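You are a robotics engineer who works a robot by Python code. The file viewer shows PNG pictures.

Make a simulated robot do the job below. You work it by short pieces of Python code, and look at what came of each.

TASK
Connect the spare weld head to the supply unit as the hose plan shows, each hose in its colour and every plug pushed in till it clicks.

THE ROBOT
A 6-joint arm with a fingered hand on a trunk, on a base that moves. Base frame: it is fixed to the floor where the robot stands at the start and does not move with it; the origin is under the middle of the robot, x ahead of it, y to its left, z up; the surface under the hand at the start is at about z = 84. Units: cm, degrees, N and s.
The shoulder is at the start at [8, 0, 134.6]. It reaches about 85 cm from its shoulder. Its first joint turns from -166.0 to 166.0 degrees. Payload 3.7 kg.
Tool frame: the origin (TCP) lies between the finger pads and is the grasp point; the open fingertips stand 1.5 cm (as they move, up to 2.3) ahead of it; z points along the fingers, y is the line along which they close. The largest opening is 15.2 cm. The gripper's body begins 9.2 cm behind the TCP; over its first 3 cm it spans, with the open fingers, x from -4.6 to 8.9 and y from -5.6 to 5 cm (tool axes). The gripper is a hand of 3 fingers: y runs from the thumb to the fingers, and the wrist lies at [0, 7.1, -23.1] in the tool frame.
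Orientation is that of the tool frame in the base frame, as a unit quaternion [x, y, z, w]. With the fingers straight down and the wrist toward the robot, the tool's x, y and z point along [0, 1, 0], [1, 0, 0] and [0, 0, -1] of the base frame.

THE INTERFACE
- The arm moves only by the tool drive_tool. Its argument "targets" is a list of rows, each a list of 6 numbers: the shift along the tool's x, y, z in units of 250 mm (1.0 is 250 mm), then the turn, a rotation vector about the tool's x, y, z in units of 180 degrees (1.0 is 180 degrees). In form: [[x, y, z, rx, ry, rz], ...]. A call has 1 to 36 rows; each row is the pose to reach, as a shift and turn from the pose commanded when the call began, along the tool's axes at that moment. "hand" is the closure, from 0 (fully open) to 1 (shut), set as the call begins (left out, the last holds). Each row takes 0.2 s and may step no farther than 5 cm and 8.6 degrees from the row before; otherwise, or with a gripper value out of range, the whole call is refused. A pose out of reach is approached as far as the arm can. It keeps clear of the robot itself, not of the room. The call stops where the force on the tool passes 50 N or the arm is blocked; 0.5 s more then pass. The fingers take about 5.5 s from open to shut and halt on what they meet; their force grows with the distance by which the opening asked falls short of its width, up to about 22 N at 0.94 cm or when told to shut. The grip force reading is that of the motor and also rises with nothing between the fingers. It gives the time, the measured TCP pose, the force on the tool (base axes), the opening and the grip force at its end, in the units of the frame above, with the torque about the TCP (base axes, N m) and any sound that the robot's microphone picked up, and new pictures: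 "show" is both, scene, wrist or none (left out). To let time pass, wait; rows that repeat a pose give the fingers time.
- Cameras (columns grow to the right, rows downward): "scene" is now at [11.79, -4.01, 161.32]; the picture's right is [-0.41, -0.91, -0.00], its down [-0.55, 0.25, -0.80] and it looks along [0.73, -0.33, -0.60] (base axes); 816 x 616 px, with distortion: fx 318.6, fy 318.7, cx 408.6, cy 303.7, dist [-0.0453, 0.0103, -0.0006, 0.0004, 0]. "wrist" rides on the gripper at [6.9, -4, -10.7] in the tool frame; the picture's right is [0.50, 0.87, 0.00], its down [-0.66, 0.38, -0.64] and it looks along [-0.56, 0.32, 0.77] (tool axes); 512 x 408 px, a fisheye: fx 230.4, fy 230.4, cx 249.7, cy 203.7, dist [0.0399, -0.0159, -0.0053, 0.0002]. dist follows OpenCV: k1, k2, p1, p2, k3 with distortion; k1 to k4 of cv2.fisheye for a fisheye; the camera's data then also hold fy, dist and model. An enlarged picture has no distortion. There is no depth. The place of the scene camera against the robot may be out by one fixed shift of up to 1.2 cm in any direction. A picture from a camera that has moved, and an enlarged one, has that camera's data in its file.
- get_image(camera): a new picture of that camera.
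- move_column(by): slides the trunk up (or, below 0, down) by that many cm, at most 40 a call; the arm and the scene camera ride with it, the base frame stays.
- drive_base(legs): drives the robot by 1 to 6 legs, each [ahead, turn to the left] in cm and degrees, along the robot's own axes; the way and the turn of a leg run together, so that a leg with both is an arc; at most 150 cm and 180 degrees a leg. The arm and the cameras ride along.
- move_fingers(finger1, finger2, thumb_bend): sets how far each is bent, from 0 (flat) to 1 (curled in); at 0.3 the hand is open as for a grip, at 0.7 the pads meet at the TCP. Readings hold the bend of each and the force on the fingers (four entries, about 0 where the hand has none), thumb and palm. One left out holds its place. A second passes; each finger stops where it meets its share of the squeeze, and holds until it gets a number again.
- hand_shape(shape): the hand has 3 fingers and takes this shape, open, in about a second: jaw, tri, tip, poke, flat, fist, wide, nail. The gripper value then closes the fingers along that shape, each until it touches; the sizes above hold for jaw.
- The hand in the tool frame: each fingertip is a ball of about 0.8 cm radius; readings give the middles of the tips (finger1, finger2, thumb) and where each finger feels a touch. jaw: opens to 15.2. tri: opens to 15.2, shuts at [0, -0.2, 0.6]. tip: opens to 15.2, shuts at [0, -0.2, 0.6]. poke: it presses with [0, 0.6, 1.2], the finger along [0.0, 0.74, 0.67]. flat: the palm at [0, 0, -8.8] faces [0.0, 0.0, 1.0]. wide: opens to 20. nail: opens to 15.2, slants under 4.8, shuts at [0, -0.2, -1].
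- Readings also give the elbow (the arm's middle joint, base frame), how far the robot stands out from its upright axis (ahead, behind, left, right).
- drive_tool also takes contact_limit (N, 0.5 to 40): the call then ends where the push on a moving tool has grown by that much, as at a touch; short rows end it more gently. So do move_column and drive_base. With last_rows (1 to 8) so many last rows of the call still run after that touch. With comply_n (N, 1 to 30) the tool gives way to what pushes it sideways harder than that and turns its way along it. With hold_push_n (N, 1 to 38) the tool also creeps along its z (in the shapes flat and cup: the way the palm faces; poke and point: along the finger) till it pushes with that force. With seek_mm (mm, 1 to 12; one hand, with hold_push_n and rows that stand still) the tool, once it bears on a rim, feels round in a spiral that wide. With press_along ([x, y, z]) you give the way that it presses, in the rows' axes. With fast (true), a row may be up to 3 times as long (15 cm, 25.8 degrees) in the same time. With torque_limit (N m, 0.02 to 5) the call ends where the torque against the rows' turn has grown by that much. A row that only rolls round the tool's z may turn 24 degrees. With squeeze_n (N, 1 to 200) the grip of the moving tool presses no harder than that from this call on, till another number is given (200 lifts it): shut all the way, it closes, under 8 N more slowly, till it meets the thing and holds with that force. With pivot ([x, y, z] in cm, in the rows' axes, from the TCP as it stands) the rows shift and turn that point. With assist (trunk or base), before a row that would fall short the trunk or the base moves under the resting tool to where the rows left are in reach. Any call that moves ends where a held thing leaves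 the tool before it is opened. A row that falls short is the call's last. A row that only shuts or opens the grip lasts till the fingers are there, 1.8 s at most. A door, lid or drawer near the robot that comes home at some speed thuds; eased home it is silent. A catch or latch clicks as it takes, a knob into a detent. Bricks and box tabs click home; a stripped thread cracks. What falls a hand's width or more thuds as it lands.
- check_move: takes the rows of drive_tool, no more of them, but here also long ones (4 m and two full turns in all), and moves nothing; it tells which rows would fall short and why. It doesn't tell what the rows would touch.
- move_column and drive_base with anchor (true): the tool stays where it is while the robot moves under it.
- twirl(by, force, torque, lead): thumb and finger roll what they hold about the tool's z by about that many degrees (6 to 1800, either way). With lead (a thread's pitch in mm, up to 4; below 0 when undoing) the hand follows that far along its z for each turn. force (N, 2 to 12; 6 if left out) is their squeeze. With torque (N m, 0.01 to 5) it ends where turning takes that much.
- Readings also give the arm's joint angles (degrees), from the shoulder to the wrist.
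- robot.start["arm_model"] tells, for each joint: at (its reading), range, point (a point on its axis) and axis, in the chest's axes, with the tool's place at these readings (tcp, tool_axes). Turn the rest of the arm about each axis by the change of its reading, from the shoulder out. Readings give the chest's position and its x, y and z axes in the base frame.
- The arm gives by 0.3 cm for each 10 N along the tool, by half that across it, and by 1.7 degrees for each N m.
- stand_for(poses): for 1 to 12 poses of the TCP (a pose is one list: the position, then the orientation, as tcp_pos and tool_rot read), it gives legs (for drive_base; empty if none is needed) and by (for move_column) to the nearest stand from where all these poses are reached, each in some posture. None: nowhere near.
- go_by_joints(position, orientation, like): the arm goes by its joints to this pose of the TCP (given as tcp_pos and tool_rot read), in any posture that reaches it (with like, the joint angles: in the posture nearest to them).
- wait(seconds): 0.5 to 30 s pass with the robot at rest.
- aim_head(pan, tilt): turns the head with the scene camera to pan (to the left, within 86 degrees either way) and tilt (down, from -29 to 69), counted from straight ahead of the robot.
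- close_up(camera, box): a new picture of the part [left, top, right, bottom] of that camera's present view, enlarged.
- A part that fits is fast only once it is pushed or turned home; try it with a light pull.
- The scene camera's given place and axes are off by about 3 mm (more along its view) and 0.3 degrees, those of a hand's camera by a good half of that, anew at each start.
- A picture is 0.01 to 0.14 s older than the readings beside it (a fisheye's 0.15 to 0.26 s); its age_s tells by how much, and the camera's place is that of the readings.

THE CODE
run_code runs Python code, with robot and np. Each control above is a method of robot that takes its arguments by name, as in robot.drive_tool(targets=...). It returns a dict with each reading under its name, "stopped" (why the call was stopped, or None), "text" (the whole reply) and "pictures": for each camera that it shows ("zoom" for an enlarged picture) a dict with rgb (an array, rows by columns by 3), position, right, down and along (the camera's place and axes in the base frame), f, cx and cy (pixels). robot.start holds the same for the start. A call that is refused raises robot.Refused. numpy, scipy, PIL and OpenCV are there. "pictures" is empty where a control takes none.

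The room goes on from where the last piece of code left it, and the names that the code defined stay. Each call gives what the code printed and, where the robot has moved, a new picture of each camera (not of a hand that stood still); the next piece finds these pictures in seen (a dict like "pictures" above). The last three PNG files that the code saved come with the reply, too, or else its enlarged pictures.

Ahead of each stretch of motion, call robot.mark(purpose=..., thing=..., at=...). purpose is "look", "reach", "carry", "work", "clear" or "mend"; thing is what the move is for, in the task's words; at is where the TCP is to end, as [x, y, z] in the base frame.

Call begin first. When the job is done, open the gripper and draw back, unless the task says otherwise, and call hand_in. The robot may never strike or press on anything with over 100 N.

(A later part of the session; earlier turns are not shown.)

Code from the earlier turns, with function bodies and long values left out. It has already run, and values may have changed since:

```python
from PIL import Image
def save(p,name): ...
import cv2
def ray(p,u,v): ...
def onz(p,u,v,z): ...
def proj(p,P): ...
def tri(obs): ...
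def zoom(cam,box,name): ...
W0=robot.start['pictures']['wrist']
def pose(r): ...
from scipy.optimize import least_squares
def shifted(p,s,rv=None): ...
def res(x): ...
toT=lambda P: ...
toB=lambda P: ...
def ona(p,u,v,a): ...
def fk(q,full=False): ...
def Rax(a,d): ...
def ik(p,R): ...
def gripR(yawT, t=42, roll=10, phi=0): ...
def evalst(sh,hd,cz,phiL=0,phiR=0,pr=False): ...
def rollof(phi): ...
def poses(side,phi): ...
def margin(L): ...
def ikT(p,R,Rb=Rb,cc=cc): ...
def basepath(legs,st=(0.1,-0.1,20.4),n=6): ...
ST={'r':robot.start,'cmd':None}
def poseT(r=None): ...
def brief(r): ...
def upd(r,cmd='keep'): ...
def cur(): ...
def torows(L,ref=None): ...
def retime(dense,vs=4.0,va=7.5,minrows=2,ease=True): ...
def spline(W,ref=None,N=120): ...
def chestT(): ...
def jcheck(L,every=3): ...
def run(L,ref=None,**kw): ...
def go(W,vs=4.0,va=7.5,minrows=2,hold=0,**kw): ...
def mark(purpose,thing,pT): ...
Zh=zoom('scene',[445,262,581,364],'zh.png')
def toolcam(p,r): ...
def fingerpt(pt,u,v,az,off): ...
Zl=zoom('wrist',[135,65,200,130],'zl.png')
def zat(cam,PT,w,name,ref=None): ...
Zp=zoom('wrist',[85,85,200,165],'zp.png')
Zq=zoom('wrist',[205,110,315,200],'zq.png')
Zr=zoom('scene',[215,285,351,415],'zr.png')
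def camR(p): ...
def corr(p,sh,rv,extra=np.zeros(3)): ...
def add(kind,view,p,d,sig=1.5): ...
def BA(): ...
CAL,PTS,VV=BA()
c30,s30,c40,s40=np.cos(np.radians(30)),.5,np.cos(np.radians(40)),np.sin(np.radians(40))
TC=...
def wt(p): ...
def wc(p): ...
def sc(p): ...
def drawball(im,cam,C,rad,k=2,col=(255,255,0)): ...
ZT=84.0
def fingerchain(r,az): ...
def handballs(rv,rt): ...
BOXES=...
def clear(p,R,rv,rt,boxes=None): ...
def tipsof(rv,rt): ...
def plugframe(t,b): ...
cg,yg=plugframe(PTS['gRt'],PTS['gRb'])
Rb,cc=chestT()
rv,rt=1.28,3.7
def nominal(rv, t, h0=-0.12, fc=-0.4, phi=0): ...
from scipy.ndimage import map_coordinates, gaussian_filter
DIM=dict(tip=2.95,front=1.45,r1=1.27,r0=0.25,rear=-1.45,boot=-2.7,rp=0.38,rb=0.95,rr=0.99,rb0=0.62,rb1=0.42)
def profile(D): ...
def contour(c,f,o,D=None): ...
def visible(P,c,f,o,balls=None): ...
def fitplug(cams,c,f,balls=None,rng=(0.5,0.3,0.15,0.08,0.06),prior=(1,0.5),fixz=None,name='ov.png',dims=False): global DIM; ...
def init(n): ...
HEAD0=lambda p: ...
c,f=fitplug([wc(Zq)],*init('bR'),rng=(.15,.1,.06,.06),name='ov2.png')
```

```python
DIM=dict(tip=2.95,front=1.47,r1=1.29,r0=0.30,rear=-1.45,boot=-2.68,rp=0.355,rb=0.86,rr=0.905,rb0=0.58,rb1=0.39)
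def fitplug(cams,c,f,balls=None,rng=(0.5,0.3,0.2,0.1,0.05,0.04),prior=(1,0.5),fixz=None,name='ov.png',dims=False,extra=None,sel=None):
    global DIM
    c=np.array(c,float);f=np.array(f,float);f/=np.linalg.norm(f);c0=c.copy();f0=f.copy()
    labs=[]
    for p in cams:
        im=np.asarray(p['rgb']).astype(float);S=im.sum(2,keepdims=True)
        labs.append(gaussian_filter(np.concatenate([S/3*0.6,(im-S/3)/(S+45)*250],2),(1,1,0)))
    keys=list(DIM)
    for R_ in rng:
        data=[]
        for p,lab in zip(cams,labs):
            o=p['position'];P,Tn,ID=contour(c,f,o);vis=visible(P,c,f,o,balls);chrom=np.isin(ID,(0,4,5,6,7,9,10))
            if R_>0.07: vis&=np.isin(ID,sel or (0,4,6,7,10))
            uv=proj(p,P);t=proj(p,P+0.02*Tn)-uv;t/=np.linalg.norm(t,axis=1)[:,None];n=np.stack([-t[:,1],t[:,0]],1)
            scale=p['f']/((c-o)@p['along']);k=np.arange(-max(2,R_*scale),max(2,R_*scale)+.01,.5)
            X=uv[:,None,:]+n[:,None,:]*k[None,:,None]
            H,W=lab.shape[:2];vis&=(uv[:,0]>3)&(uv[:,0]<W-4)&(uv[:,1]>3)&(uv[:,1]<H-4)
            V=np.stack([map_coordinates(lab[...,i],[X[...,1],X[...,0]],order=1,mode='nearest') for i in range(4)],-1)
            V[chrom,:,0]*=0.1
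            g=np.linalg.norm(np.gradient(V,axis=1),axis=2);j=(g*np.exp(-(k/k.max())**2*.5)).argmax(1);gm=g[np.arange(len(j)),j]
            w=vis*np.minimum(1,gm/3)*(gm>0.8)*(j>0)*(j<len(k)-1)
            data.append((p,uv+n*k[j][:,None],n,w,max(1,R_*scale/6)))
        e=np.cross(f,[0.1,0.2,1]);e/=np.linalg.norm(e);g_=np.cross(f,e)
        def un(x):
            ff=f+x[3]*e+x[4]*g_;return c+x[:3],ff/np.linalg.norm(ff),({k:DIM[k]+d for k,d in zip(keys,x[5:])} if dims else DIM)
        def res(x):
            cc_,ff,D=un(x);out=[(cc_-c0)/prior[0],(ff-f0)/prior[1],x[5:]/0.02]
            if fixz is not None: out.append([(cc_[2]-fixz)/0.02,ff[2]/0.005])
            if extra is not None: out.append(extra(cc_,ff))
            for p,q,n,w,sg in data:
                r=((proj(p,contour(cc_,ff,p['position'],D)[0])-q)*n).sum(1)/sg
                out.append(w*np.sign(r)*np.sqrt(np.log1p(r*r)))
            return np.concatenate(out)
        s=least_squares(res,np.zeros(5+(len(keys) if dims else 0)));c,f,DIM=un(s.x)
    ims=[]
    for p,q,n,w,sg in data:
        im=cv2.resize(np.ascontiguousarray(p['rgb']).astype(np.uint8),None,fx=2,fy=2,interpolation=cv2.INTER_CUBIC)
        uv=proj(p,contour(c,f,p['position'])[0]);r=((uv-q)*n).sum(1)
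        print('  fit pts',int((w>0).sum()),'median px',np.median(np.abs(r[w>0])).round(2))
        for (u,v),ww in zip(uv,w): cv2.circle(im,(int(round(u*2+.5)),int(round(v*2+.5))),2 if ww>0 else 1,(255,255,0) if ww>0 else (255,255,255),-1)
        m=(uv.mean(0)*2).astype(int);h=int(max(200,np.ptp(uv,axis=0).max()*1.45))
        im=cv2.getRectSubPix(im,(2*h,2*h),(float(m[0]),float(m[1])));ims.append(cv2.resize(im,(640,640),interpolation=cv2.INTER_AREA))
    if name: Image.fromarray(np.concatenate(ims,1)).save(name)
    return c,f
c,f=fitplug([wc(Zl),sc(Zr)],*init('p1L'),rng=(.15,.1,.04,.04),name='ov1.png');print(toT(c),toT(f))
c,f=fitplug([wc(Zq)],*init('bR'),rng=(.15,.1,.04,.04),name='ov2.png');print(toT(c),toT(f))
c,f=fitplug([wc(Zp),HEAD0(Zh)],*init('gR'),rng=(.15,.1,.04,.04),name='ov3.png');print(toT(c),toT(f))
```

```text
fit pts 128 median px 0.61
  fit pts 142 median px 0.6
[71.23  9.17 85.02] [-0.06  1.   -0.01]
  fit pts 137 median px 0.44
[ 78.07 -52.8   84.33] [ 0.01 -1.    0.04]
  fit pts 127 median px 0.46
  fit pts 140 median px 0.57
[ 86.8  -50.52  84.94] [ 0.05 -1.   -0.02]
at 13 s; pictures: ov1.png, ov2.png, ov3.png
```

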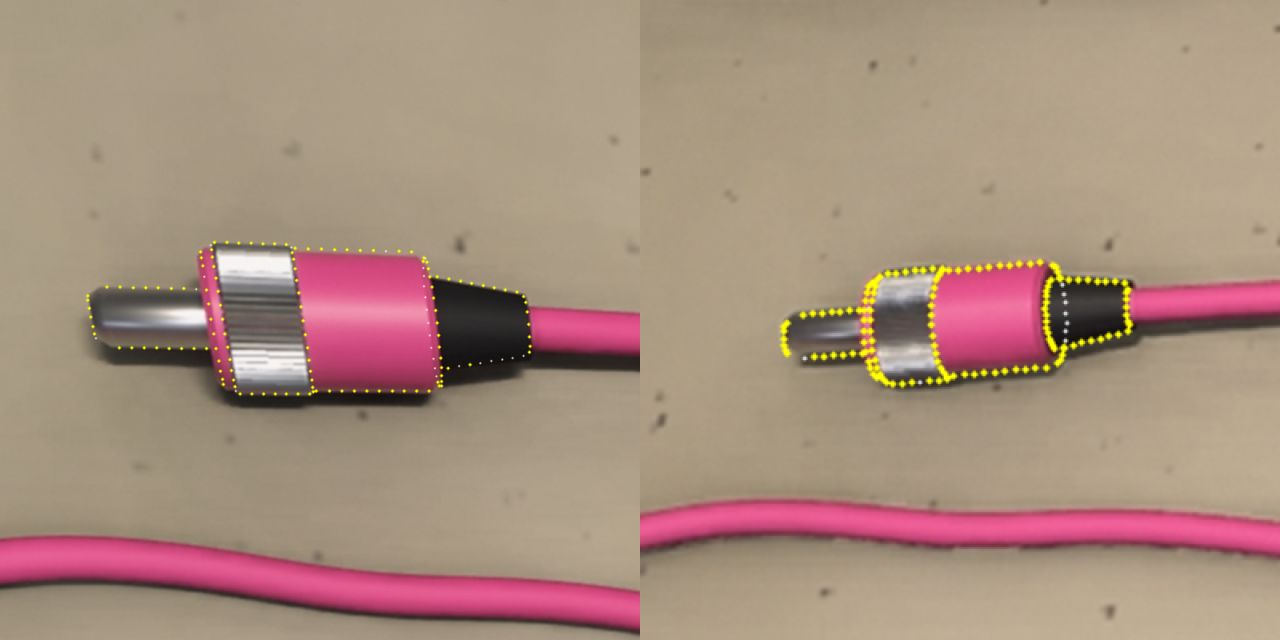

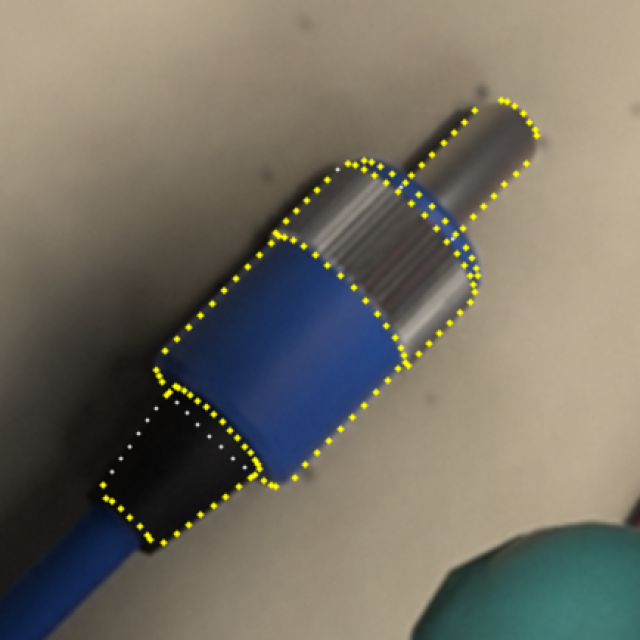

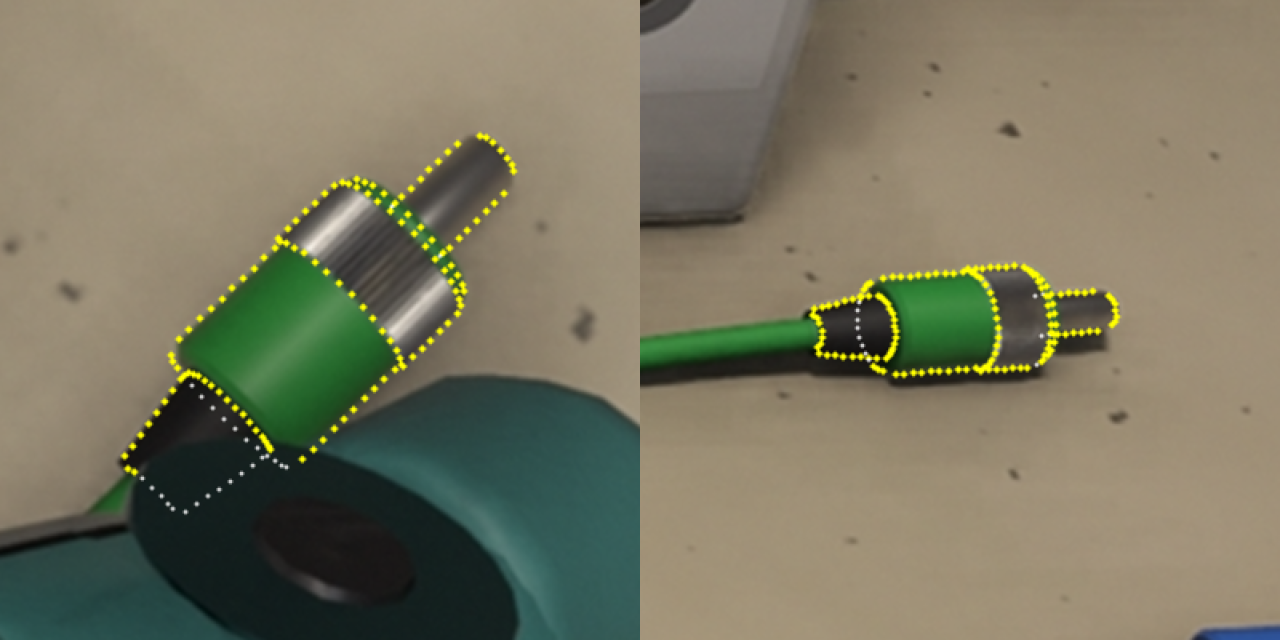

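```python
DIM.update(rb=0.835,rr=0.89)
ZP=84.9
cg=toT(c);cg[2]=ZP;fg=toT(f);yg=np.degrees(np.arctan2(fg[1],fg[0]));print(cg,yg)
def cagepose(c,yaw,t,roll,rv,rt,fth=-0.3,h=0.05,dl=0):
    R=gripR(yaw+dl,t=t,roll=roll);Rp=Rax([0,0,1],yaw);tp=tipsof(rv,rt)@R.T@Rp
    off=np.array([fth-tp[2,0],-(tp[2,1]+tp[1,1])/2,h-tp[:,2].min()]);return c+Rp@off,R
pc,Rc_=cagepose(cg,yg,0,-5,1.28,4.03)
UP=np.array([0,0,1.])
W=[(pc+[-2.5,-1.5,8],gripR(yg+5,t=10,roll=-5)),(pc+[0,-0.4,2.6],Rc_)]
L=retime(spline(W),2.5,6)
for p,R in L: print(p,clear(p,R,1.28,4.03))
jcheck(L,2)
assert min(clear(p,R,1.28,4.03)[1] for p,R in L)>0.8
mark('reach','green hose, supply-side plug',pc)
r=run(L+[L[-1]])
def wz(PT,w=100,name='w.png'): return zat('wrist',PT,w,name)
Zw=wz(cg,110)
def hballs(r=None):
    r=r or ST['r'];tp=np.array(r['fingertips']);rr=np.linalg.norm(tp[:,:2],axis=1)
    H=np.concatenate([fingerchain(a,z) for a,z in zip(rr,(30,150,270))]);H[:,3]+=0.12;return H
def hballsB(cam):
    # hand balls placed by the (uncorrected) camera pose of that picture
    H=hballs();M=camR(cam)@camR(TC).T;H[:,:3]=(H[:,:3]-TC['position'])@M.T+cam['position'];return H
c,f=fitplug([wc(Zw)],toB(cg),toB(fg),balls=hballsB(Zw));print(toT(c),toT(f))
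```

```text
[ 86.8  -50.52  84.9 ] -87.26876809435727
[ 78.26 -49.28  99.84] ('gauge2', np.float64(5.25), 34, np.float64(13.8))
[ 78.76 -49.9   99.33] ('gauge2', np.float64(4.63), 34, np.float64(13.32))
[ 79.44 -50.57  98.52] ('gauge2', np.float64(4.05), 34, np.float64(12.55))
[ 80.18 -51.12  97.51] ('supply', np.float64(3.56), 34, np.float64(11.6))
[ 81.01 -51.53  96.25] ('supply', np.float64(2.61), 34, np.float64(10.41))
[ 81.96 -51.77  94.7 ] ('supply', np.float64(1.88), 34, np.float64(8.93))
[ 83.06 -51.75  92.73] ('supply', np.float64(1.48), 34, np.float64(7.06))
[ 84.1  -51.33  90.51] ('supply', np.float64(1.27), 34, np.float64(4.92))
[ 84.73 -50.93  89.04] ('supply', np.float64(1.16), 34, np.float64(3.48))
[ 85.04 -50.71  88.3 ] ('supply', np.float64(1.07), 34, np.float64(2.77))
0 [ 78.26 -49.28  99.84] [ 16.  17.   0. 113.  16. -78. 113.] 39.6
2 [ 79.44 -50.57  98.52] [ 19.  24.   0. 104.  20. -81. 120.] 43.1
4 [ 81.01 -51.53  96.25] [ 21.  30.   0.  91.  24. -80. 126.] 47.6
6 [ 83.06 -51.75  92.73] [ 22.  36.   0.  73.  29. -74. 130.] 52.8
8 [ 84.73 -50.93  89.04] [ 22.  40.   0.  58.  32. -66. 130.] 56.3
9 [ 85.04 -50.71  88.3 ] [ 21.  41.   0.  55.  33. -65. 130.] 56.8
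t 15.7 stop None tcpT [ 85.02 -50.65  88.36] F_T [ 0.46 -0.36  0.  ] tq [ 0.02 -0.02 -0.02] q [21.3, 41.0, 0.0, 55.6, 32.9, -65.2, 130.1]
  bend [0.68, 0.68, 0.53] ff [0.0, 0.0, 0.0, 0.0, 0.1, 0.1] tips [[1.11, 0.69, 0.73], [-1.06, 0.69, 0.69], [0.04, -4.03, 0.64]] gap 3.25 gf 0.0
  extra {"joints allow a turn about the tool's z of": [30.0, -40.0]}
  fit pts 123 median px 0.52
[ 86.77 -50.74  85.05] [ 0.04 -1.   -0.01]
at 16 s; pictures: scene, wrist, w.png, ov.png
```

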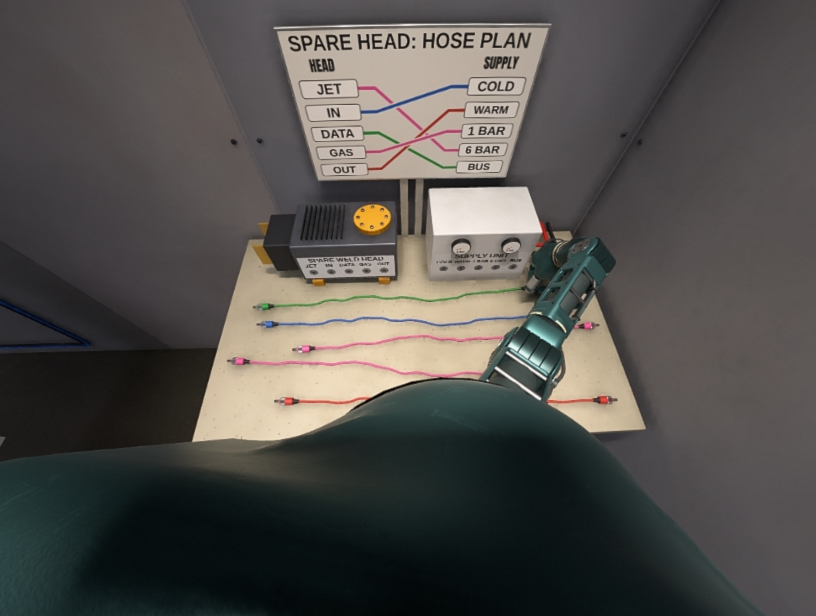

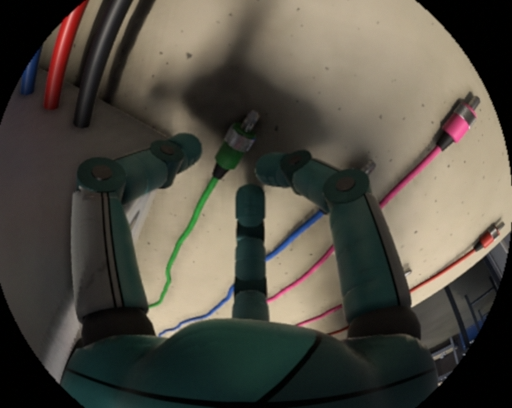

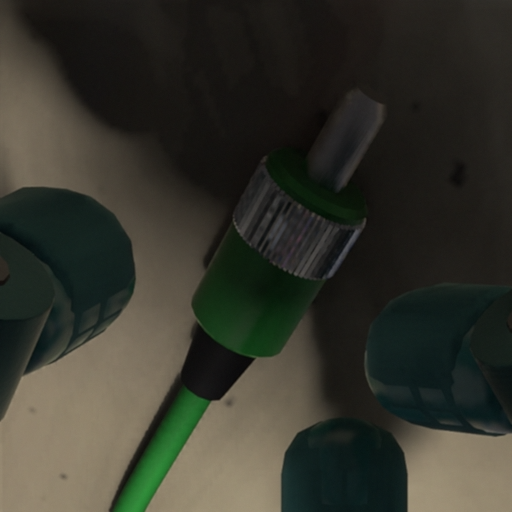

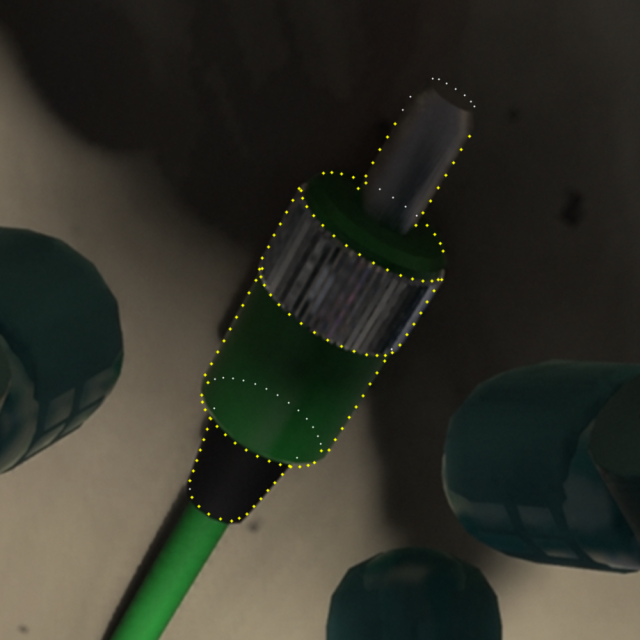

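```python
cg=np.array([86.75,-50.62,ZP]);yg=-87.5
pc,Rc_=cagepose(cg,yg,0,-5,1.28,4.03,h=-0.35)
print(pc)
L=[(pc+[0,0,h],Rc_) for h in (2.3,1.7,1.2,0.85,0.65,0.52,0.4,0.3,0.2,0.1,0)]
r=run(L,contact_limit=3)
def tipsT(r=None):
    r=r or ST['r'];p,R=poseT(r);return np.array(r['fingertips'])@R.T+p
print(tipsT());print(r['text'])
```

```text
[ 84.99 -50.4   85.3 ]
t 18.4 stop stopped in row 10: the force on the tool changed by as much as was asked; the commanded pose now lies on the row's line, as far along as the tool got tcpT [ 85.07 -50.36  85.58] F_T [-1.03 -0.38 -0.7 ] tq [ 0.02 -0.    0.02] q [21.1, 41.1, 0.0, 49.7, 34.5, -60.3, 126.7]
  bend [0.69, 0.69, 0.53] ff [0.0, 0.0, 0.0, 0.0, 0.0, 0.0] tips [[0.97, 0.62, 0.49], [-0.91, 0.61, 0.51], [0.04, -4.03, 0.64]] gap 3.2 gf 0.1
  extra {"joints allow a turn about the tool's z of": [30.0, -30.0], 'stopped in row 10': "the force on the tool changed by as much as was asked; the commanded pose now lies on the row's line, as far along as the tool got"}
[[ 84.54 -51.35  85.04]
 [ 84.46 -49.47  85.02]
 [ 89.14 -50.21  85.28]]
time: 18.4
tcp_pos: [62.18, -76.85, 85.58]
tool_rot: [-0.589, 0.807, -0.034, 0.025]
wrist_force: [-1.1, 0.0, -0.7]
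ft_torque: [0.02, -0.01, 0.02]
finger_gap: 3.2
gripper_force: 0.1
shape: fingers
bend: [0.69, 0.69, 0.53]
finger forces: [0.0, 0.0, 0.0, 0.0, 0.0, 0.0]
fingertips: [[0.97, 0.62, 0.49], [-0.91, 0.61, 0.51], [0.04, -4.03, 0.64]]
joint angles: [21.1, 41.1, 0.0, 49.7, 34.5, -60.3, 126.7]
elbow: [41.26, -50.69, 111.29]
joints allow a turn about the tool's z of: [30.0, -30.0]
trunk travel left (down, up): [-70.6, 13.4]
robot x, y, heading: [23.09, -23.6, -40.7]
stands out: [72.2, 26.8, 30.4, 30.4]
chest position: [23.3, -23.71, 134.77]
chest axes: [[0.757, -0.6534, -0.0001], [0.6534, 0.757, 0.0001], [0.0, -0.0002, 1.0]]
head pan, tilt: [18.1, 59.0]
stopped in row 10: the force on the tool changed by as much as was asked; the commanded pose now lies on the row's line, as far along as the tool got
at 18 s; pictures: scene, wrist
```

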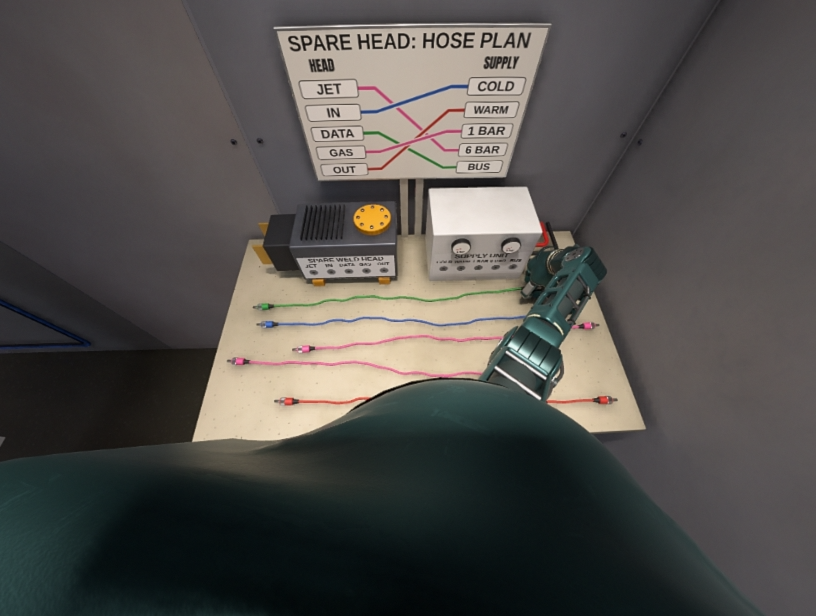

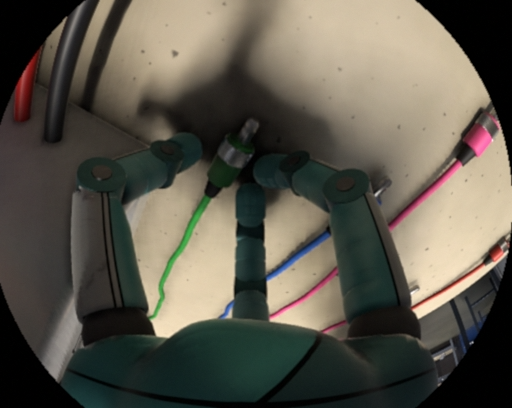

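```python
ZT=84.12;ZP=84.97
def tipsof(rv,rt): return np.array([[c30*rv,.5*rv+.03,.62],[-c30*rv,.5*rv+.03,.62],[0,-rt,.62]])
def nominal(rv,t,h0=0.0,fc=-0.45,phi=0,RC=1.65):
    lo=1 if phi==0 else 0;sg=1 if phi==0 else -1
    def mk(x):
        R=gripR(x[0],t=t,roll=x[1],phi=phi);return R,tipsof(rv,x[2])@R.T+x[3:6]
    def res(x):
        R,tp=mk(x);return np.r_[np.hypot(tp[:,1],tp[:,2])-RC,tp[lo,2]-h0,tp[2,2]-h0,tp[:2,0].mean()-fc]
    s=least_squares(res,[0,10*sg,2.8,0,-sg,0.5]);R,tp=mk(s.x);return s.x,R,tp
def holdpose(c,yaw,t=40,rv=0.97,**kw):
    x,R,tp=nominal(rv,t,**kw);Rp=Rax([0,0,1],yaw);return np.array(c)+Rp@x[3:],Rp@R
print(nominal(0.97,40))
W=[]
for c_,y_,t_ in (([85.3,-50.6,ZP],-86,2),([84,-50.4,ZP],-78,14),([83.3,-50.1,ZP],-71,28),([83,-49.8,ZP],-66,40)):
    W.append(holdpose(c_,y_,t_,h0=0.1,RC=1.76))
L=retime(spline(W),0.7,4.5)
for p,R in L: print(p,clear(p,R,0.97,2.95))
jcheck(L)
assert min(clear(p,R,0.97,2.95)[1] for p,R in L)>0.6
mark('work','green hose, supply-side plug',W[-1][0])
r=upd(robot.move_fingers(finger1=0.696,finger2=0.696,thumb_bend=0.586))
r=run(L+[L[-1]])
print(tipsT())
def tcpzoom(w=100,name='w.png',at=(0,-1.1,0.8)):
    u,v=proj(wt(W0),np.array(at,float))[0];return zoom('wrist',[u-w/2,v-w/2,u-w/2+w,v-w/2+w],name)
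Zw=tcpzoom(130)
c,f=fitplug([wc(Zw)],toB([83,-49.8,ZP]),toB(Rax([0,0,1],-66)[:,0]),balls=hballsB(Zw));print(toT(c),toT(f))
def rel(c,f,P):
    l=np.cross(UP,f);l/=np.linalg.norm(l);return (P-c)@np.stack([f,l,np.cross(f,l)],1)
print(rel(toT(c),toT(f),tipsT()))
```

```text
(array([ 9.48,  9.6 ,  2.68, -0.94, -0.94,  0.91]), array([[ 0.74,  0.16,  0.66],
       [ 0.23, -0.97, -0.02],
       [ 0.63,  0.17, -0.76]]), array([[ 0.17, -1.26,  1.06],
       [-1.07, -1.65,  0.  ],
       [-0.97,  1.65,  0.  ]]))
[ 84.81 -50.32  85.61] ('supply', np.float64(0.68), 34, np.float64(-0.02))
[ 84.3  -50.25  85.68] ('supply', np.float64(0.48), 34, np.float64(0.06))
[ 83.71 -50.17  85.75] ('supply', np.float64(0.19), 34, np.float64(0.07))
[ 83.32 -50.13  85.78] ('supply', np.float64(0.14), 34, np.float64(0.07))
[ 83.02 -50.1   85.81] ('supply', np.float64(0.4), 34, np.float64(0.08))
[ 82.78 -50.05  85.84] ('supply', np.float64(0.77), 34, np.float64(0.09))
[ 82.56 -49.99  85.86] ('supply', np.float64(1.12), 34, np.float64(0.09))
[ 82.38 -49.92  85.89] ('supply', np.float64(1.46), 34, np.float64(0.09))
[ 82.22 -49.84  85.91] ('supply', np.float64(1.26), 47, np.float64(0.09))
[ 82.09 -49.76  85.94] ('supply', np.float64(0.88), 47, np.float64(0.09))
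[ 81.97 -49.68  85.95] ('supply', np.float64(1.07), 47, np.float64(0.09))
[ 81.87 -49.6   85.96] ('supply', np.float64(1.47), 47, np.float64(0.09))
[ 81.78 -49.52  85.98] ('gauge2', np.float64(1.26), 47, np.float64(0.1))
[ 81.7  -49.43  85.99] ('gauge2', np.float64(1.32), 47, np.float64(0.1))
[ 81.66 -49.38  85.99] ('gauge2', np.float64(1.61), 47, np.float64(0.1))
[ 81.65 -49.35  85.99] ('gauge2', np.float64(1.81), 47, np.float64(0.1))
0 [ 84.81 -50.32  85.61] [ 21.  42.   0.  49.  33. -60. 127.] 57.9
3 [ 83.32 -50.13  85.78] [ 18.  38.   0.  57.  25. -65. 126.] 56.5
6 [ 82.56 -49.99  85.86] [ 16.  32.   0.  68.  21. -67. 118.] 54.1
9 [ 82.09 -49.76  85.94] [ 15.  26.   0.  76.  19. -65. 109.] 52.1
12 [ 81.78 -49.52  85.98] [ 15.  20.   0.  82.  21. -62.  96.] 50.4
15 [ 81.65 -49.35  85.99] [ 15.  16.   0.  85.  25. -60.  86.] 49.6
Traceback (most recent call last):
  File "code27", line 20, in <module>
    assert min(clear(p,R,0.97,2.95)[1] for p,R in L)>0.6
           ^^^^^^^^^^^^^^^^^^^^^^^^^^^^^^^^^^^^^^^^^^^^^
AssertionError
at 18 s; pictures: none, as the robot has not moved
```

```python
W=[cagepose(np.array([84.8,-50.7,ZP]),-85,1,-4,0.97,2.98,fth=-0.4,h=0.1)]
for c_,y_,t_ in (([83.4,-50.4,ZP],-76,12),([82.9,-50.0,ZP],-70,26),([82.8,-49.7,ZP],-66,39)):
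    W.append(holdpose(c_,y_,t_,rv=0.9,h0=0.08,RC=1.76))
L=retime(spline(W),0.7,4.5)
print([clear(p,R,0.9,2.98)[1] for p,R in L])
assert min(clear(p,R,0.9,2.98)[1] for p,R in L)>0.6
mark('work','green hose, supply-side plug',W[-1][0])
r=upd(robot.move_fingers(finger1=0.699,finger2=0.699,thumb_bend=0.585))
r=run(L+[L[-1]])
print(tipsT())
def tcpzoom(w=100,name='w.png',at=(0,-1.1,0.8)):
    u,v=proj(wt(W0),np.array(at,float))[0];return zoom('wrist',[u-w/2,v-w/2,u-w/2+w,v-w/2+w],name)
Zw=tcpzoom(130)
c,f=fitplug([wc(Zw)],toB([82.8,-49.7,ZP]),toB(Rax([0,0,1],-66)[:,0]),balls=hballsB(Zw));print(toT(c),toT(f))
def rel(c,f,P):
    l=np.cross(UP,f);l/=np.linalg.norm(l);return (P-c)@np.stack([f,l,np.cross(f,l)],1)
print(rel(toT(c),toT(f),tipsT()))
```

```text
[np.float64(0.75), np.float64(0.8), np.float64(0.99), np.float64(1.09), np.float64(1.14), np.float64(1.31), np.float64(1.57), np.float64(1.87), np.float64(2.18), np.float64(1.68), np.float64(1.47), np.float64(1.72), np.float64(1.83), np.float64(1.62), np.float64(1.74), np.float64(1.87)]
t 19.3 stop None tcpT [ 85.07 -50.36  85.6 ] F_T [0.96 0.57 0.6 ] tq [-0.01  0.03  0.04] q [21.1, 41.1, 0.0, 49.7, 34.5, -60.3, 126.7]
  bend [0.69, 0.69, 0.58] ff [0.0, 0.2, 0.0, 0.0, 0.1, 0.0] tips [[0.83, 0.5, 0.63], [-0.95, 0.5, 0.69], [-0.01, -3.12, 0.6]] gap 2.23 gf 0.2
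  extra {'mean force': [-0.17, -0.35, 0.18]}
t 23.1 stop None tcpT [ 81.28 -49.35  85.97] F_T [-0.28  0.75 -0.4 ] tq [ 0.04 -0.04 -0.01] q [15.4, 16.2, 0.0, 85.6, 23.9, -60.3, 89.4]
  bend [0.69, 0.69, 0.59] ff [0.2, 0.0, 0.0, 0.1, 0.0, 0.1] tips [[0.89, 0.57, 0.57], [-0.95, 0.5, 0.69], [0.02, -3.15, 0.67]] gap 2.24 gf 0.7
  extra {"joints allow a turn about the tool's z of": [50.0, -290.0]}
[[ 81.41 -50.53  86.17]
 [ 80.57 -49.46  84.92]
 [ 84.06 -48.02  85.03]]
  fit pts 55 median px 0.93
[ 82.94 -49.44  85.41] [ 0.32 -0.9  -0.29]
[[ 0.28 -1.8   0.87]
 [-0.59 -2.24 -0.7 ]
 [-0.82  1.53 -0.64]]
at 23 s; pictures: scene, wrist, w.png, ov.png
```

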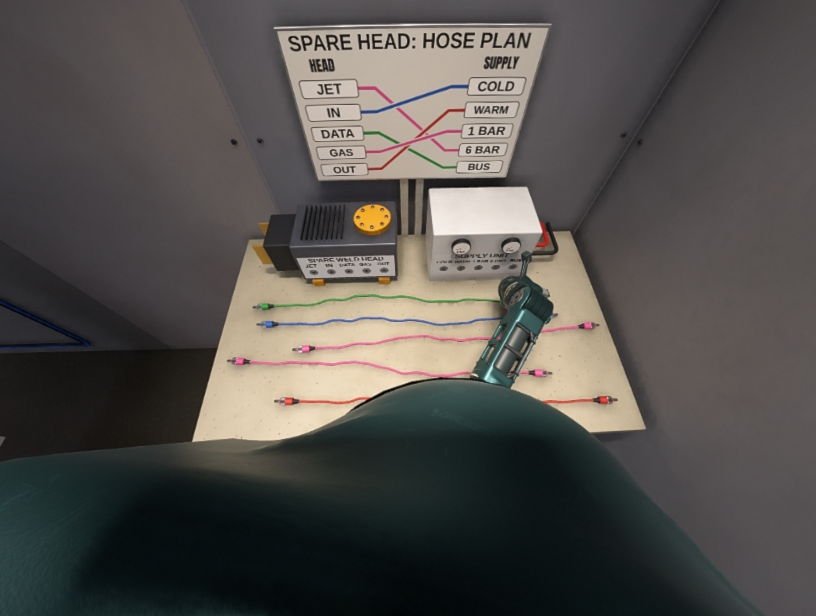

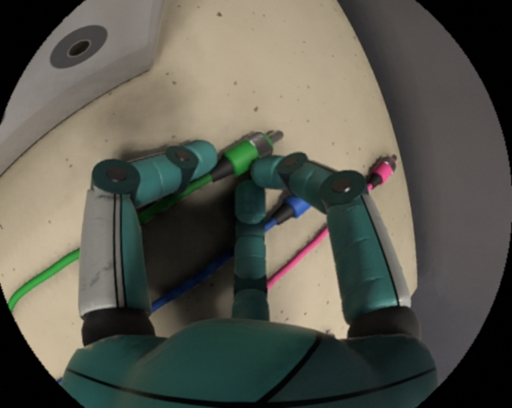

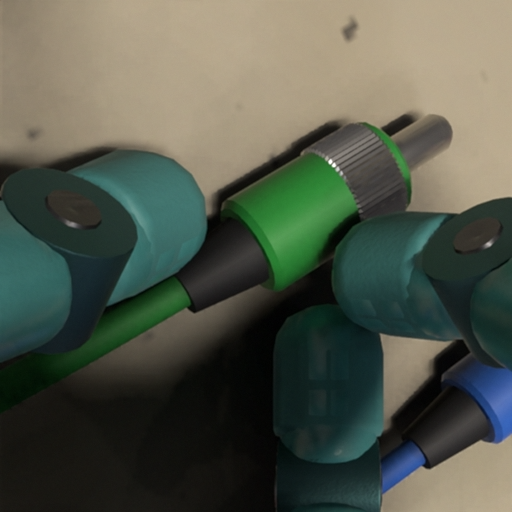

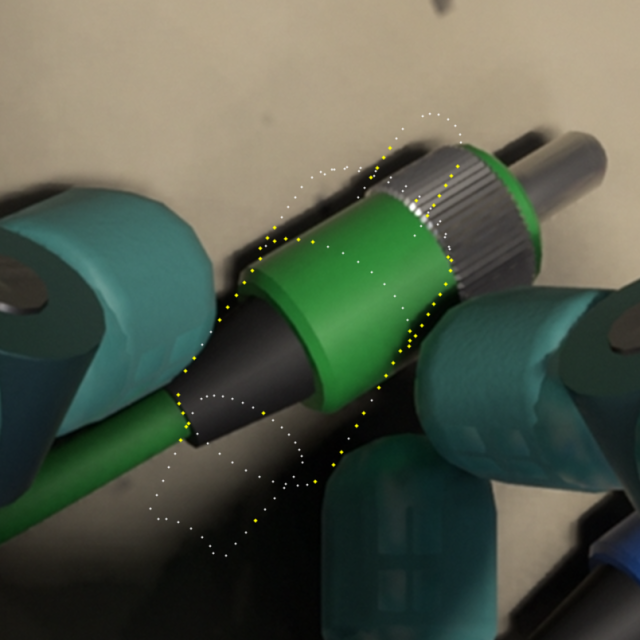

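```python
def init2(cam,tip,boot,z=None):
    z=z or ZP;t=onz(cam,*tip,z);b=onz(cam,*boot,z);print('len',np.linalg.norm(t-b));f=(t-b)/np.linalg.norm(t-b);return (t+b)/2-0.13*f,f
def yawof(f): return np.degrees(np.arctan2(f[1],f[0]))
c,f=fitplug([wc(Zw)],*init2(wc(Zw),(445,133),(187,292)),balls=hballsB(Zw),rng=(.2,.1,.05,.04));cg=toT(c);fg=toT(f);print(cg,fg,yawof(fg))
print(rel(cg,fg,tipsT()))
cg[2]=ZP
for dy in (0,5,10):
    p,R=holdpose(cg,yawof(fg)+dy,39,rv=1.0);print(dy,p,clear(p,R,1.0,2.7),clear(p,R,1.0,3.1))
```

```text
len 5.547451016849905
  fit pts 107 median px 0.43
[ 82.8  -50.68  84.66] [-0.01 -1.   -0.03] -90.41499162602571
[[-0.18 -1.4   1.5 ]
 [-1.21 -2.24  0.23]
 [-2.68  1.24  0.31]]
0 [ 81.89 -49.74  85.89] ('supply', np.float64(0.61), 47, np.float64(-0.0)) ('supply', np.float64(0.61), 47, np.float64(-0.07))
5 [ 81.81 -49.83  85.89] ('supply', np.float64(0.93), 47, np.float64(-0.0)) ('supply', np.float64(0.93), 47, np.float64(-0.07))
10 [ 81.74 -49.91  85.89] ('gauge2', np.float64(1.08), 47, np.float64(-0.0)) ('gauge2', np.float64(1.08), 47, np.float64(-0.07))
at 23 s; pictures: ov.png
```

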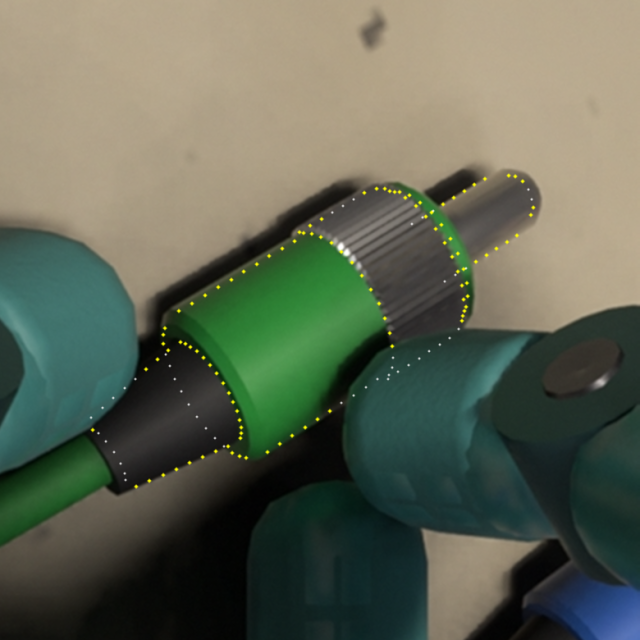

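```python
ZwA=Zw
yg=yawof(fg);fg=Rax([0,0,1],yg)[:,0]
print(nominal(1.05,37,fc=-0.42))
def grasp(c,yaw,t=37,gap=0.12,h=-0.04,fc=-0.42,phi=0,dy=0):
    x,R,tp=nominal(1.05,t,h0=-0.04,fc=fc,phi=phi);Rp=Rax([0,0,1],yaw+dy);sg=1 if phi==0 else -1
    return np.array(c)+Rp@(x[3:]+[0,-sg*gap,h+0.04]),Rp@R
pG,RG=grasp(cg,yg)
L=retime(spline([(pG,RG)]),0.5,4.5)
for p,R in L: print(rel(cg,fg,tipsof(1.05,3.15)@R.T+p).round(2).tolist(),clear(p,R,1.05,3.15))
mark('reach','green hose, supply-side plug',pG)
r=run(L+[L[-1]])
print(tipsT())
Zw=tcpzoom(130)
c,f=fitplug([wc(Zw)],toB(cg),toB(fg),balls=hballsB(Zw),fixz=ZP);print(toT(c),yawof(toT(f)));print(rel(toT(c),toT(f),tipsT()))
```

```text
(array([ 8.63,  9.76,  2.63, -0.88, -0.88,  0.93]), array([[ 0.77,  0.15,  0.62],
       [ 0.22, -0.97, -0.04],
       [ 0.59,  0.17, -0.79]]), array([[ 0.28, -1.25,  1.08],
       [-1.12, -1.65, -0.  ],
       [-0.89,  1.65,  0.  ]]))
[[-0.12, -1.25, 1.14], [-1.22, -2.15, 0.01], [-2.65, 1.39, 0.04]] ('gauge2', np.float64(1.69), 47, np.float64(0.01))
[[-0.05, -1.27, 1.12], [-1.21, -2.1, -0.0], [-2.41, 1.52, 0.02]] ('gauge2', np.float64(1.38), 47, np.float64(-0.0))
[[0.03, -1.3, 1.1], [-1.19, -2.05, -0.01], [-2.11, 1.65, -0.01]] ('gauge2', np.float64(1.16), 47, np.float64(-0.01))
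[[0.11, -1.32, 1.09], [-1.18, -1.99, -0.02], [-1.81, 1.78, -0.04]] ('gauge2', np.float64(1.16), 47, np.float64(-0.03))
[[0.17, -1.35, 1.07], [-1.16, -1.92, -0.02], [-1.5, 1.88, -0.07]] ('supply', np.float64(1.19), 47, np.float64(-0.06))
[[0.23, -1.38, 1.05], [-1.15, -1.85, -0.03], [-1.19, 1.97, -0.1]] ('supply', np.float64(0.85), 47, np.float64(-0.09))
[[0.27, -1.39, 1.04], [-1.13, -1.8, -0.04], [-0.99, 2.02, -0.12]] ('supply', np.float64(0.64), 47, np.float64(-0.11))
[[0.29, -1.4, 1.04], [-1.13, -1.77, -0.04], [-0.88, 2.04, -0.13]] ('supply', np.float64(0.54), 47, np.float64(-0.12))
t 25.4 stop None tcpT [ 81.77 -49.89  86.19] F_T [1.03 1.24 3.2 ] tq [ 0.04 -0.07 -0.01] q [6.5, 23.8, 0.0, 75.1, -6.3, -54.5, 131.3]
  bend [0.69, 0.69, 0.6] ff [0.1, 0.0, 0.1, 0.1, 2.9, 0.0] tips [[0.89, 0.57, 0.57], [-0.95, 0.5, 0.69], [-0.05, -3.01, 0.75]] gap 2.06 gf 1.5
  extra {'touch': [None, None, [-0.39, -3.18, 1.54]], "joints allow a turn about the tool's z of": [20.0, -100.0]}
[[ 81.35 -51.    86.37]
 [ 81.05 -49.63  85.16]
 [ 84.66 -49.97  85.07]]
  fit pts 113 median px 0.57
[ 82.82 -50.57  84.95] -91.12140238799657
[[ 0.46 -1.47  1.42]
 [-0.9  -1.79  0.21]
 [-0.64  1.83  0.12]]
at 25 s; pictures: scene, wrist, w.png, ov.png
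```

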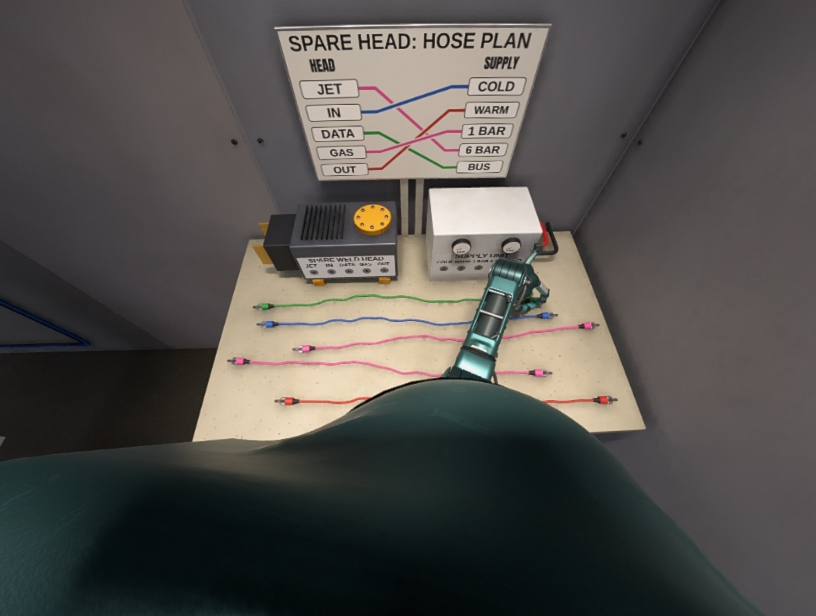

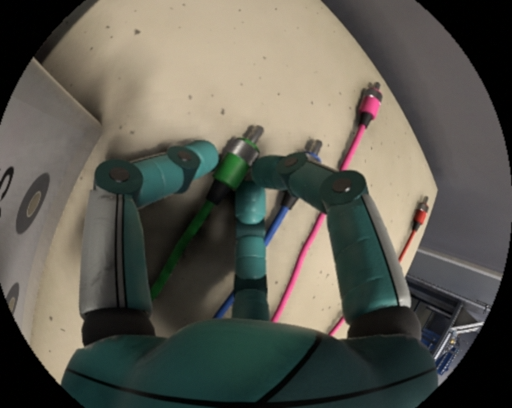

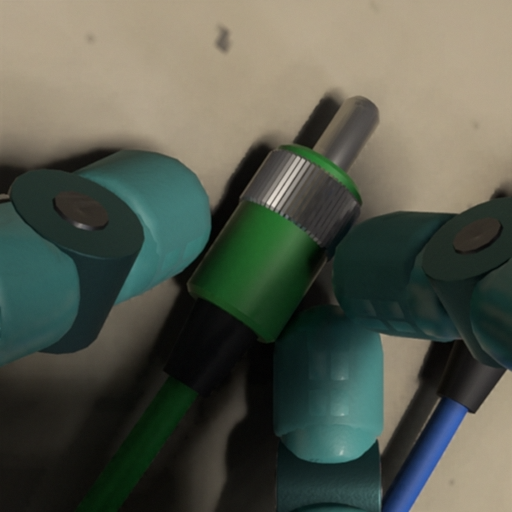

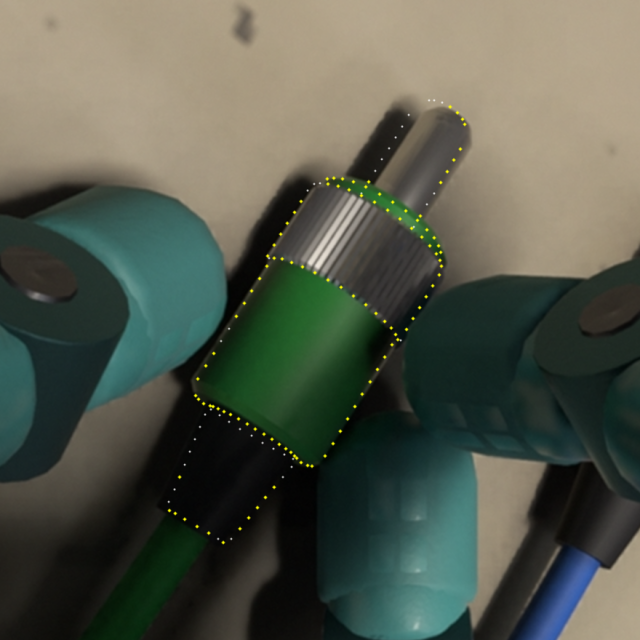

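```python
ZwB=Zw
def inhand(Z,c0=None,f0=None,phi=0,t=37,name='ov.png',**kw):
    x,R,tp=nominal(1.05,t,phi=phi)
    if c0 is None: c0=-R.T@x[3:];f0=R[0]
    c,f=fitplug([wt(Z)],c0,f0,balls=hballs(),name=name,**kw)
    p,R=poseT();T=np.array(ST['r']['fingertips']);q=rel(R@c,R@f,T@R.T)
    print('tool c',c,'f',f,'T c',R@c+p,'yaw',round(yawof(R@f),1),'pitch',round(np.degrees(np.arcsin((R@f)[2])),1),'t',round(np.degrees(np.arcsin(f[2])),1));print(np.c_[q,np.hypot(q[:,1],q[:,2])])
    return c,f
D0=dict(DIM)
ci,fi=inhand(Zw,rng=(.3,.2,.1,.05,.04,.04),dims=True);print({k:round(float(v),2) for k,v in DIM.items()})
p,R=poseT();print('axis over the touch point',(R@(ci-np.array(ST['r']['touch'][2])))[2])
```

```text
fit pts 104 median px 0.46
tool c [ 0.29 -1.1   1.17] f [0.81 0.16 0.56] T c [ 82.83 -50.71  85.26] yaw -91.9 pitch 4.1 t 34.1
[[ 0.41 -1.47  1.08  1.83]
 [-1.02 -1.81 -0.02  1.81]
 [-0.81  1.81 -0.13  1.81]]
{'tip': 2.95, 'front': 1.49, 'r1': 1.27, 'r0': 0.3, 'rear': -1.43, 'boot': -2.69, 'rp': 0.39, 'rb': 0.79, 'rr': 0.9, 'rb0': 0.57, 'rb1': 0.39}
axis over the touch point 1.0431701851748472
at 25 s; pictures: ov.png
```

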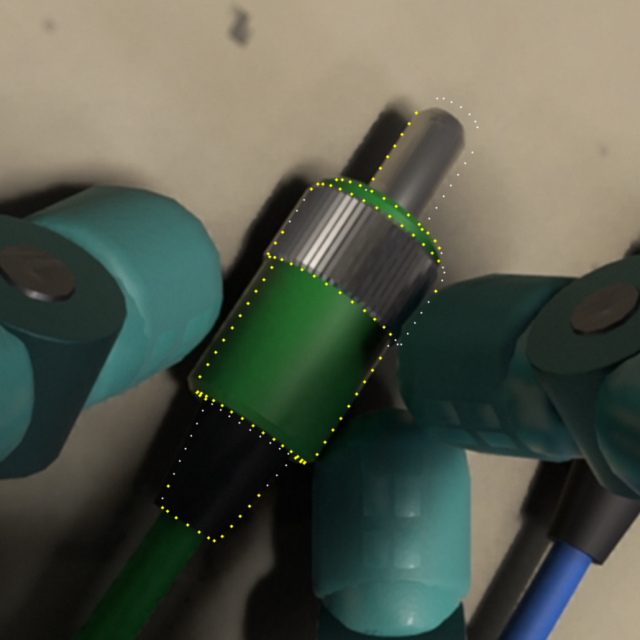

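```python
DIM=dict(D0)
p,R=cur()
r=run([(p+[0,0.08,-0.06],Rax(fg,1.2)@R)])
r=upd(robot.move_fingers(thumb_bend=0.7))
print(tipsT())
Zw=tcpzoom(110)
ci,fi=inhand(Zw)
```

```text
t 26.1 stop None tcpT [ 81.72 -49.68  86.09] F_T [-1.43  0.11  2.4 ] tq [ 0.01 -0.08  0.  ] q [6.7, 22.9, 0.0, 76.0, -5.9, -53.4, 131.3]
  bend [0.69, 0.69, 0.57] ff [0.1, 0.0, 0.0, 0.0, 2.1, 0.0] tips [[0.89, 0.57, 0.57], [-0.95, 0.5, 0.69], [0.05, -3.23, 0.54]] gap 2.3 gf 1.2
  extra {'touch': [None, None, [-0.46, -3.36, 1.46]], "joints allow a turn about the tool's z of": [20.0, -110.0]}
t 27.4 stop None tcpT [ 82.03 -49.75  86.36] F_T [ 1.3  -0.05  6.3 ] tq [-0.04  0.01  0.03] q [6.6, 23.0, 0.0, 76.3, -6.1, -53.4, 131.2]
  bend [0.67, 0.65, 0.69] ff [2.8, 11.0, 0.1, 0.0, 11.7, 0.0] tips [[1.07, 0.6, 0.7], [-1.4, 0.77, 0.77], [0.07, -1.58, 0.98]] gap 0.96 gf 13.4
  extra {'mean force': [1.57, 0.17, 4.88], 'touch': [[1.18, 0.07, 1.72], [-1.19, 0.31, 0.93], [-0.16, -1.06, 0.98]]}
[[ 81.6  -51.08  86.55]
 [ 80.98 -49.24  85.02]
 [ 83.55 -50.23  85.41]]
  fit pts 66 median px 0.83
tool c [ 0.01 -0.34  1.4 ] f [0.61 0.28 0.74] T c [ 82.3  -50.59  85.22] yaw -101.4 pitch -9.6 t 47.8
[[ 0.39 -0.59  1.41  1.53]
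 [-1.02 -1.56 -0.38  1.61]
 [-0.62  1.15  0.08  1.15]]
at 27 s; pictures: scene, wrist, w.png, ov.png
```

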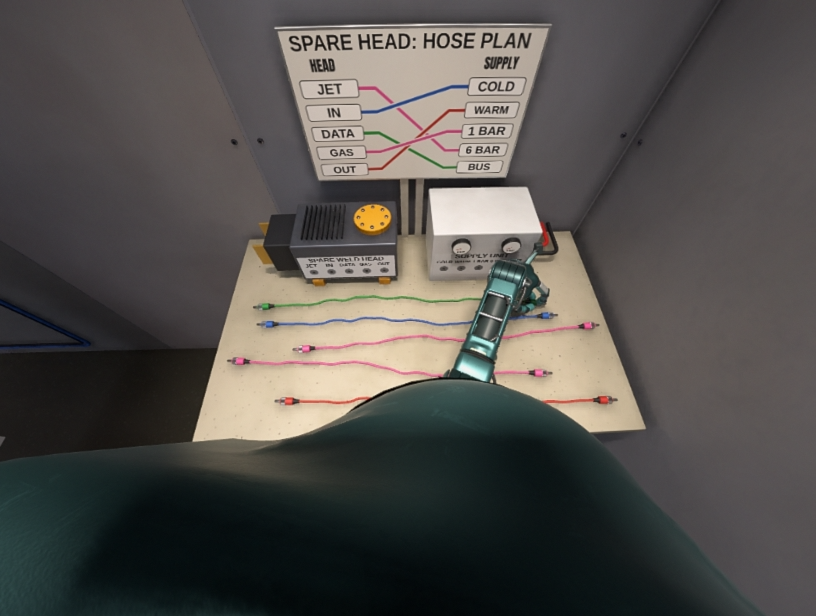

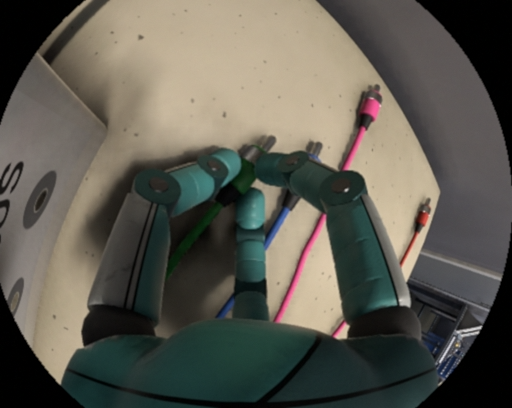

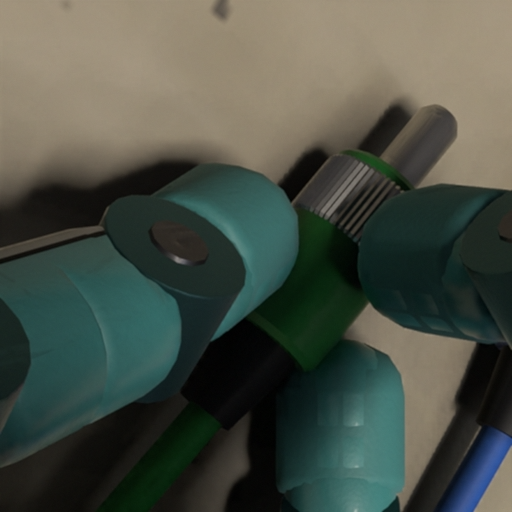

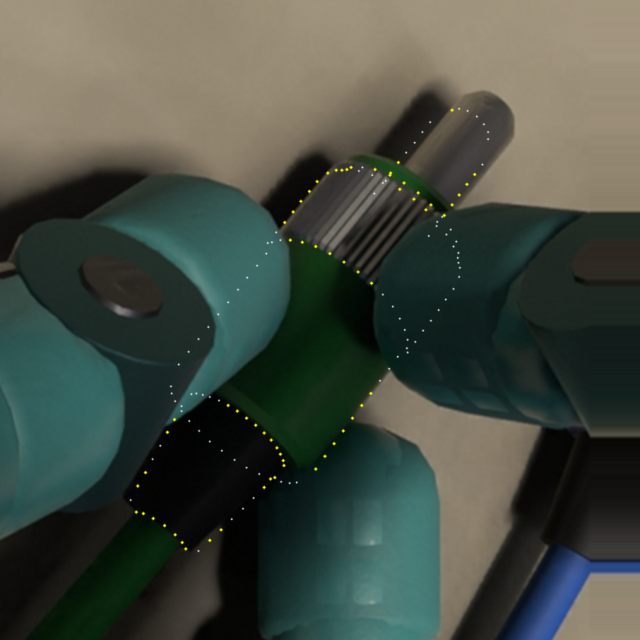

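```python
p,R=poseT()
def initT(Z,tip,boot,zc=1.2):
    # start values in the tool frame from two picked points, plug taken as level
    p,R=poseT();up=R[2];cam=wt(Z);P=[]
    for uv in (tip,boot):
        o,d=ray(cam,*uv);P.append(d/(d@up))
    k=-5.55/np.linalg.norm(P[0]-P[1]);t,b=o+k*P[0],o+k*P[1];f=(t-b)/5.55;return b+2.68*f,f
c0,f0=initT(Zw,(443,117),(206,407));print(c0,f0)
ci,fi=inhand(Zw,c0,f0,rng=(.12,.08,.05,.04))
r=robot.get_image(camera='wrist');print(r['text'])
```

```text
[ 0.05 -0.25  1.62] [0.73 0.28 0.62]
  fit pts 68 median px 0.99
tool c [ 0.04 -0.37  1.36] f [0.61 0.29 0.74] T c [ 82.34 -50.59  85.27] yaw -102.0 pitch -9.5 t 47.6
[[ 0.42 -0.62  1.37  1.5 ]
 [-0.98 -1.61 -0.42  1.66]
 [-0.62  1.11  0.03  1.11]]
taken
at 27 s; pictures: ov.png
```

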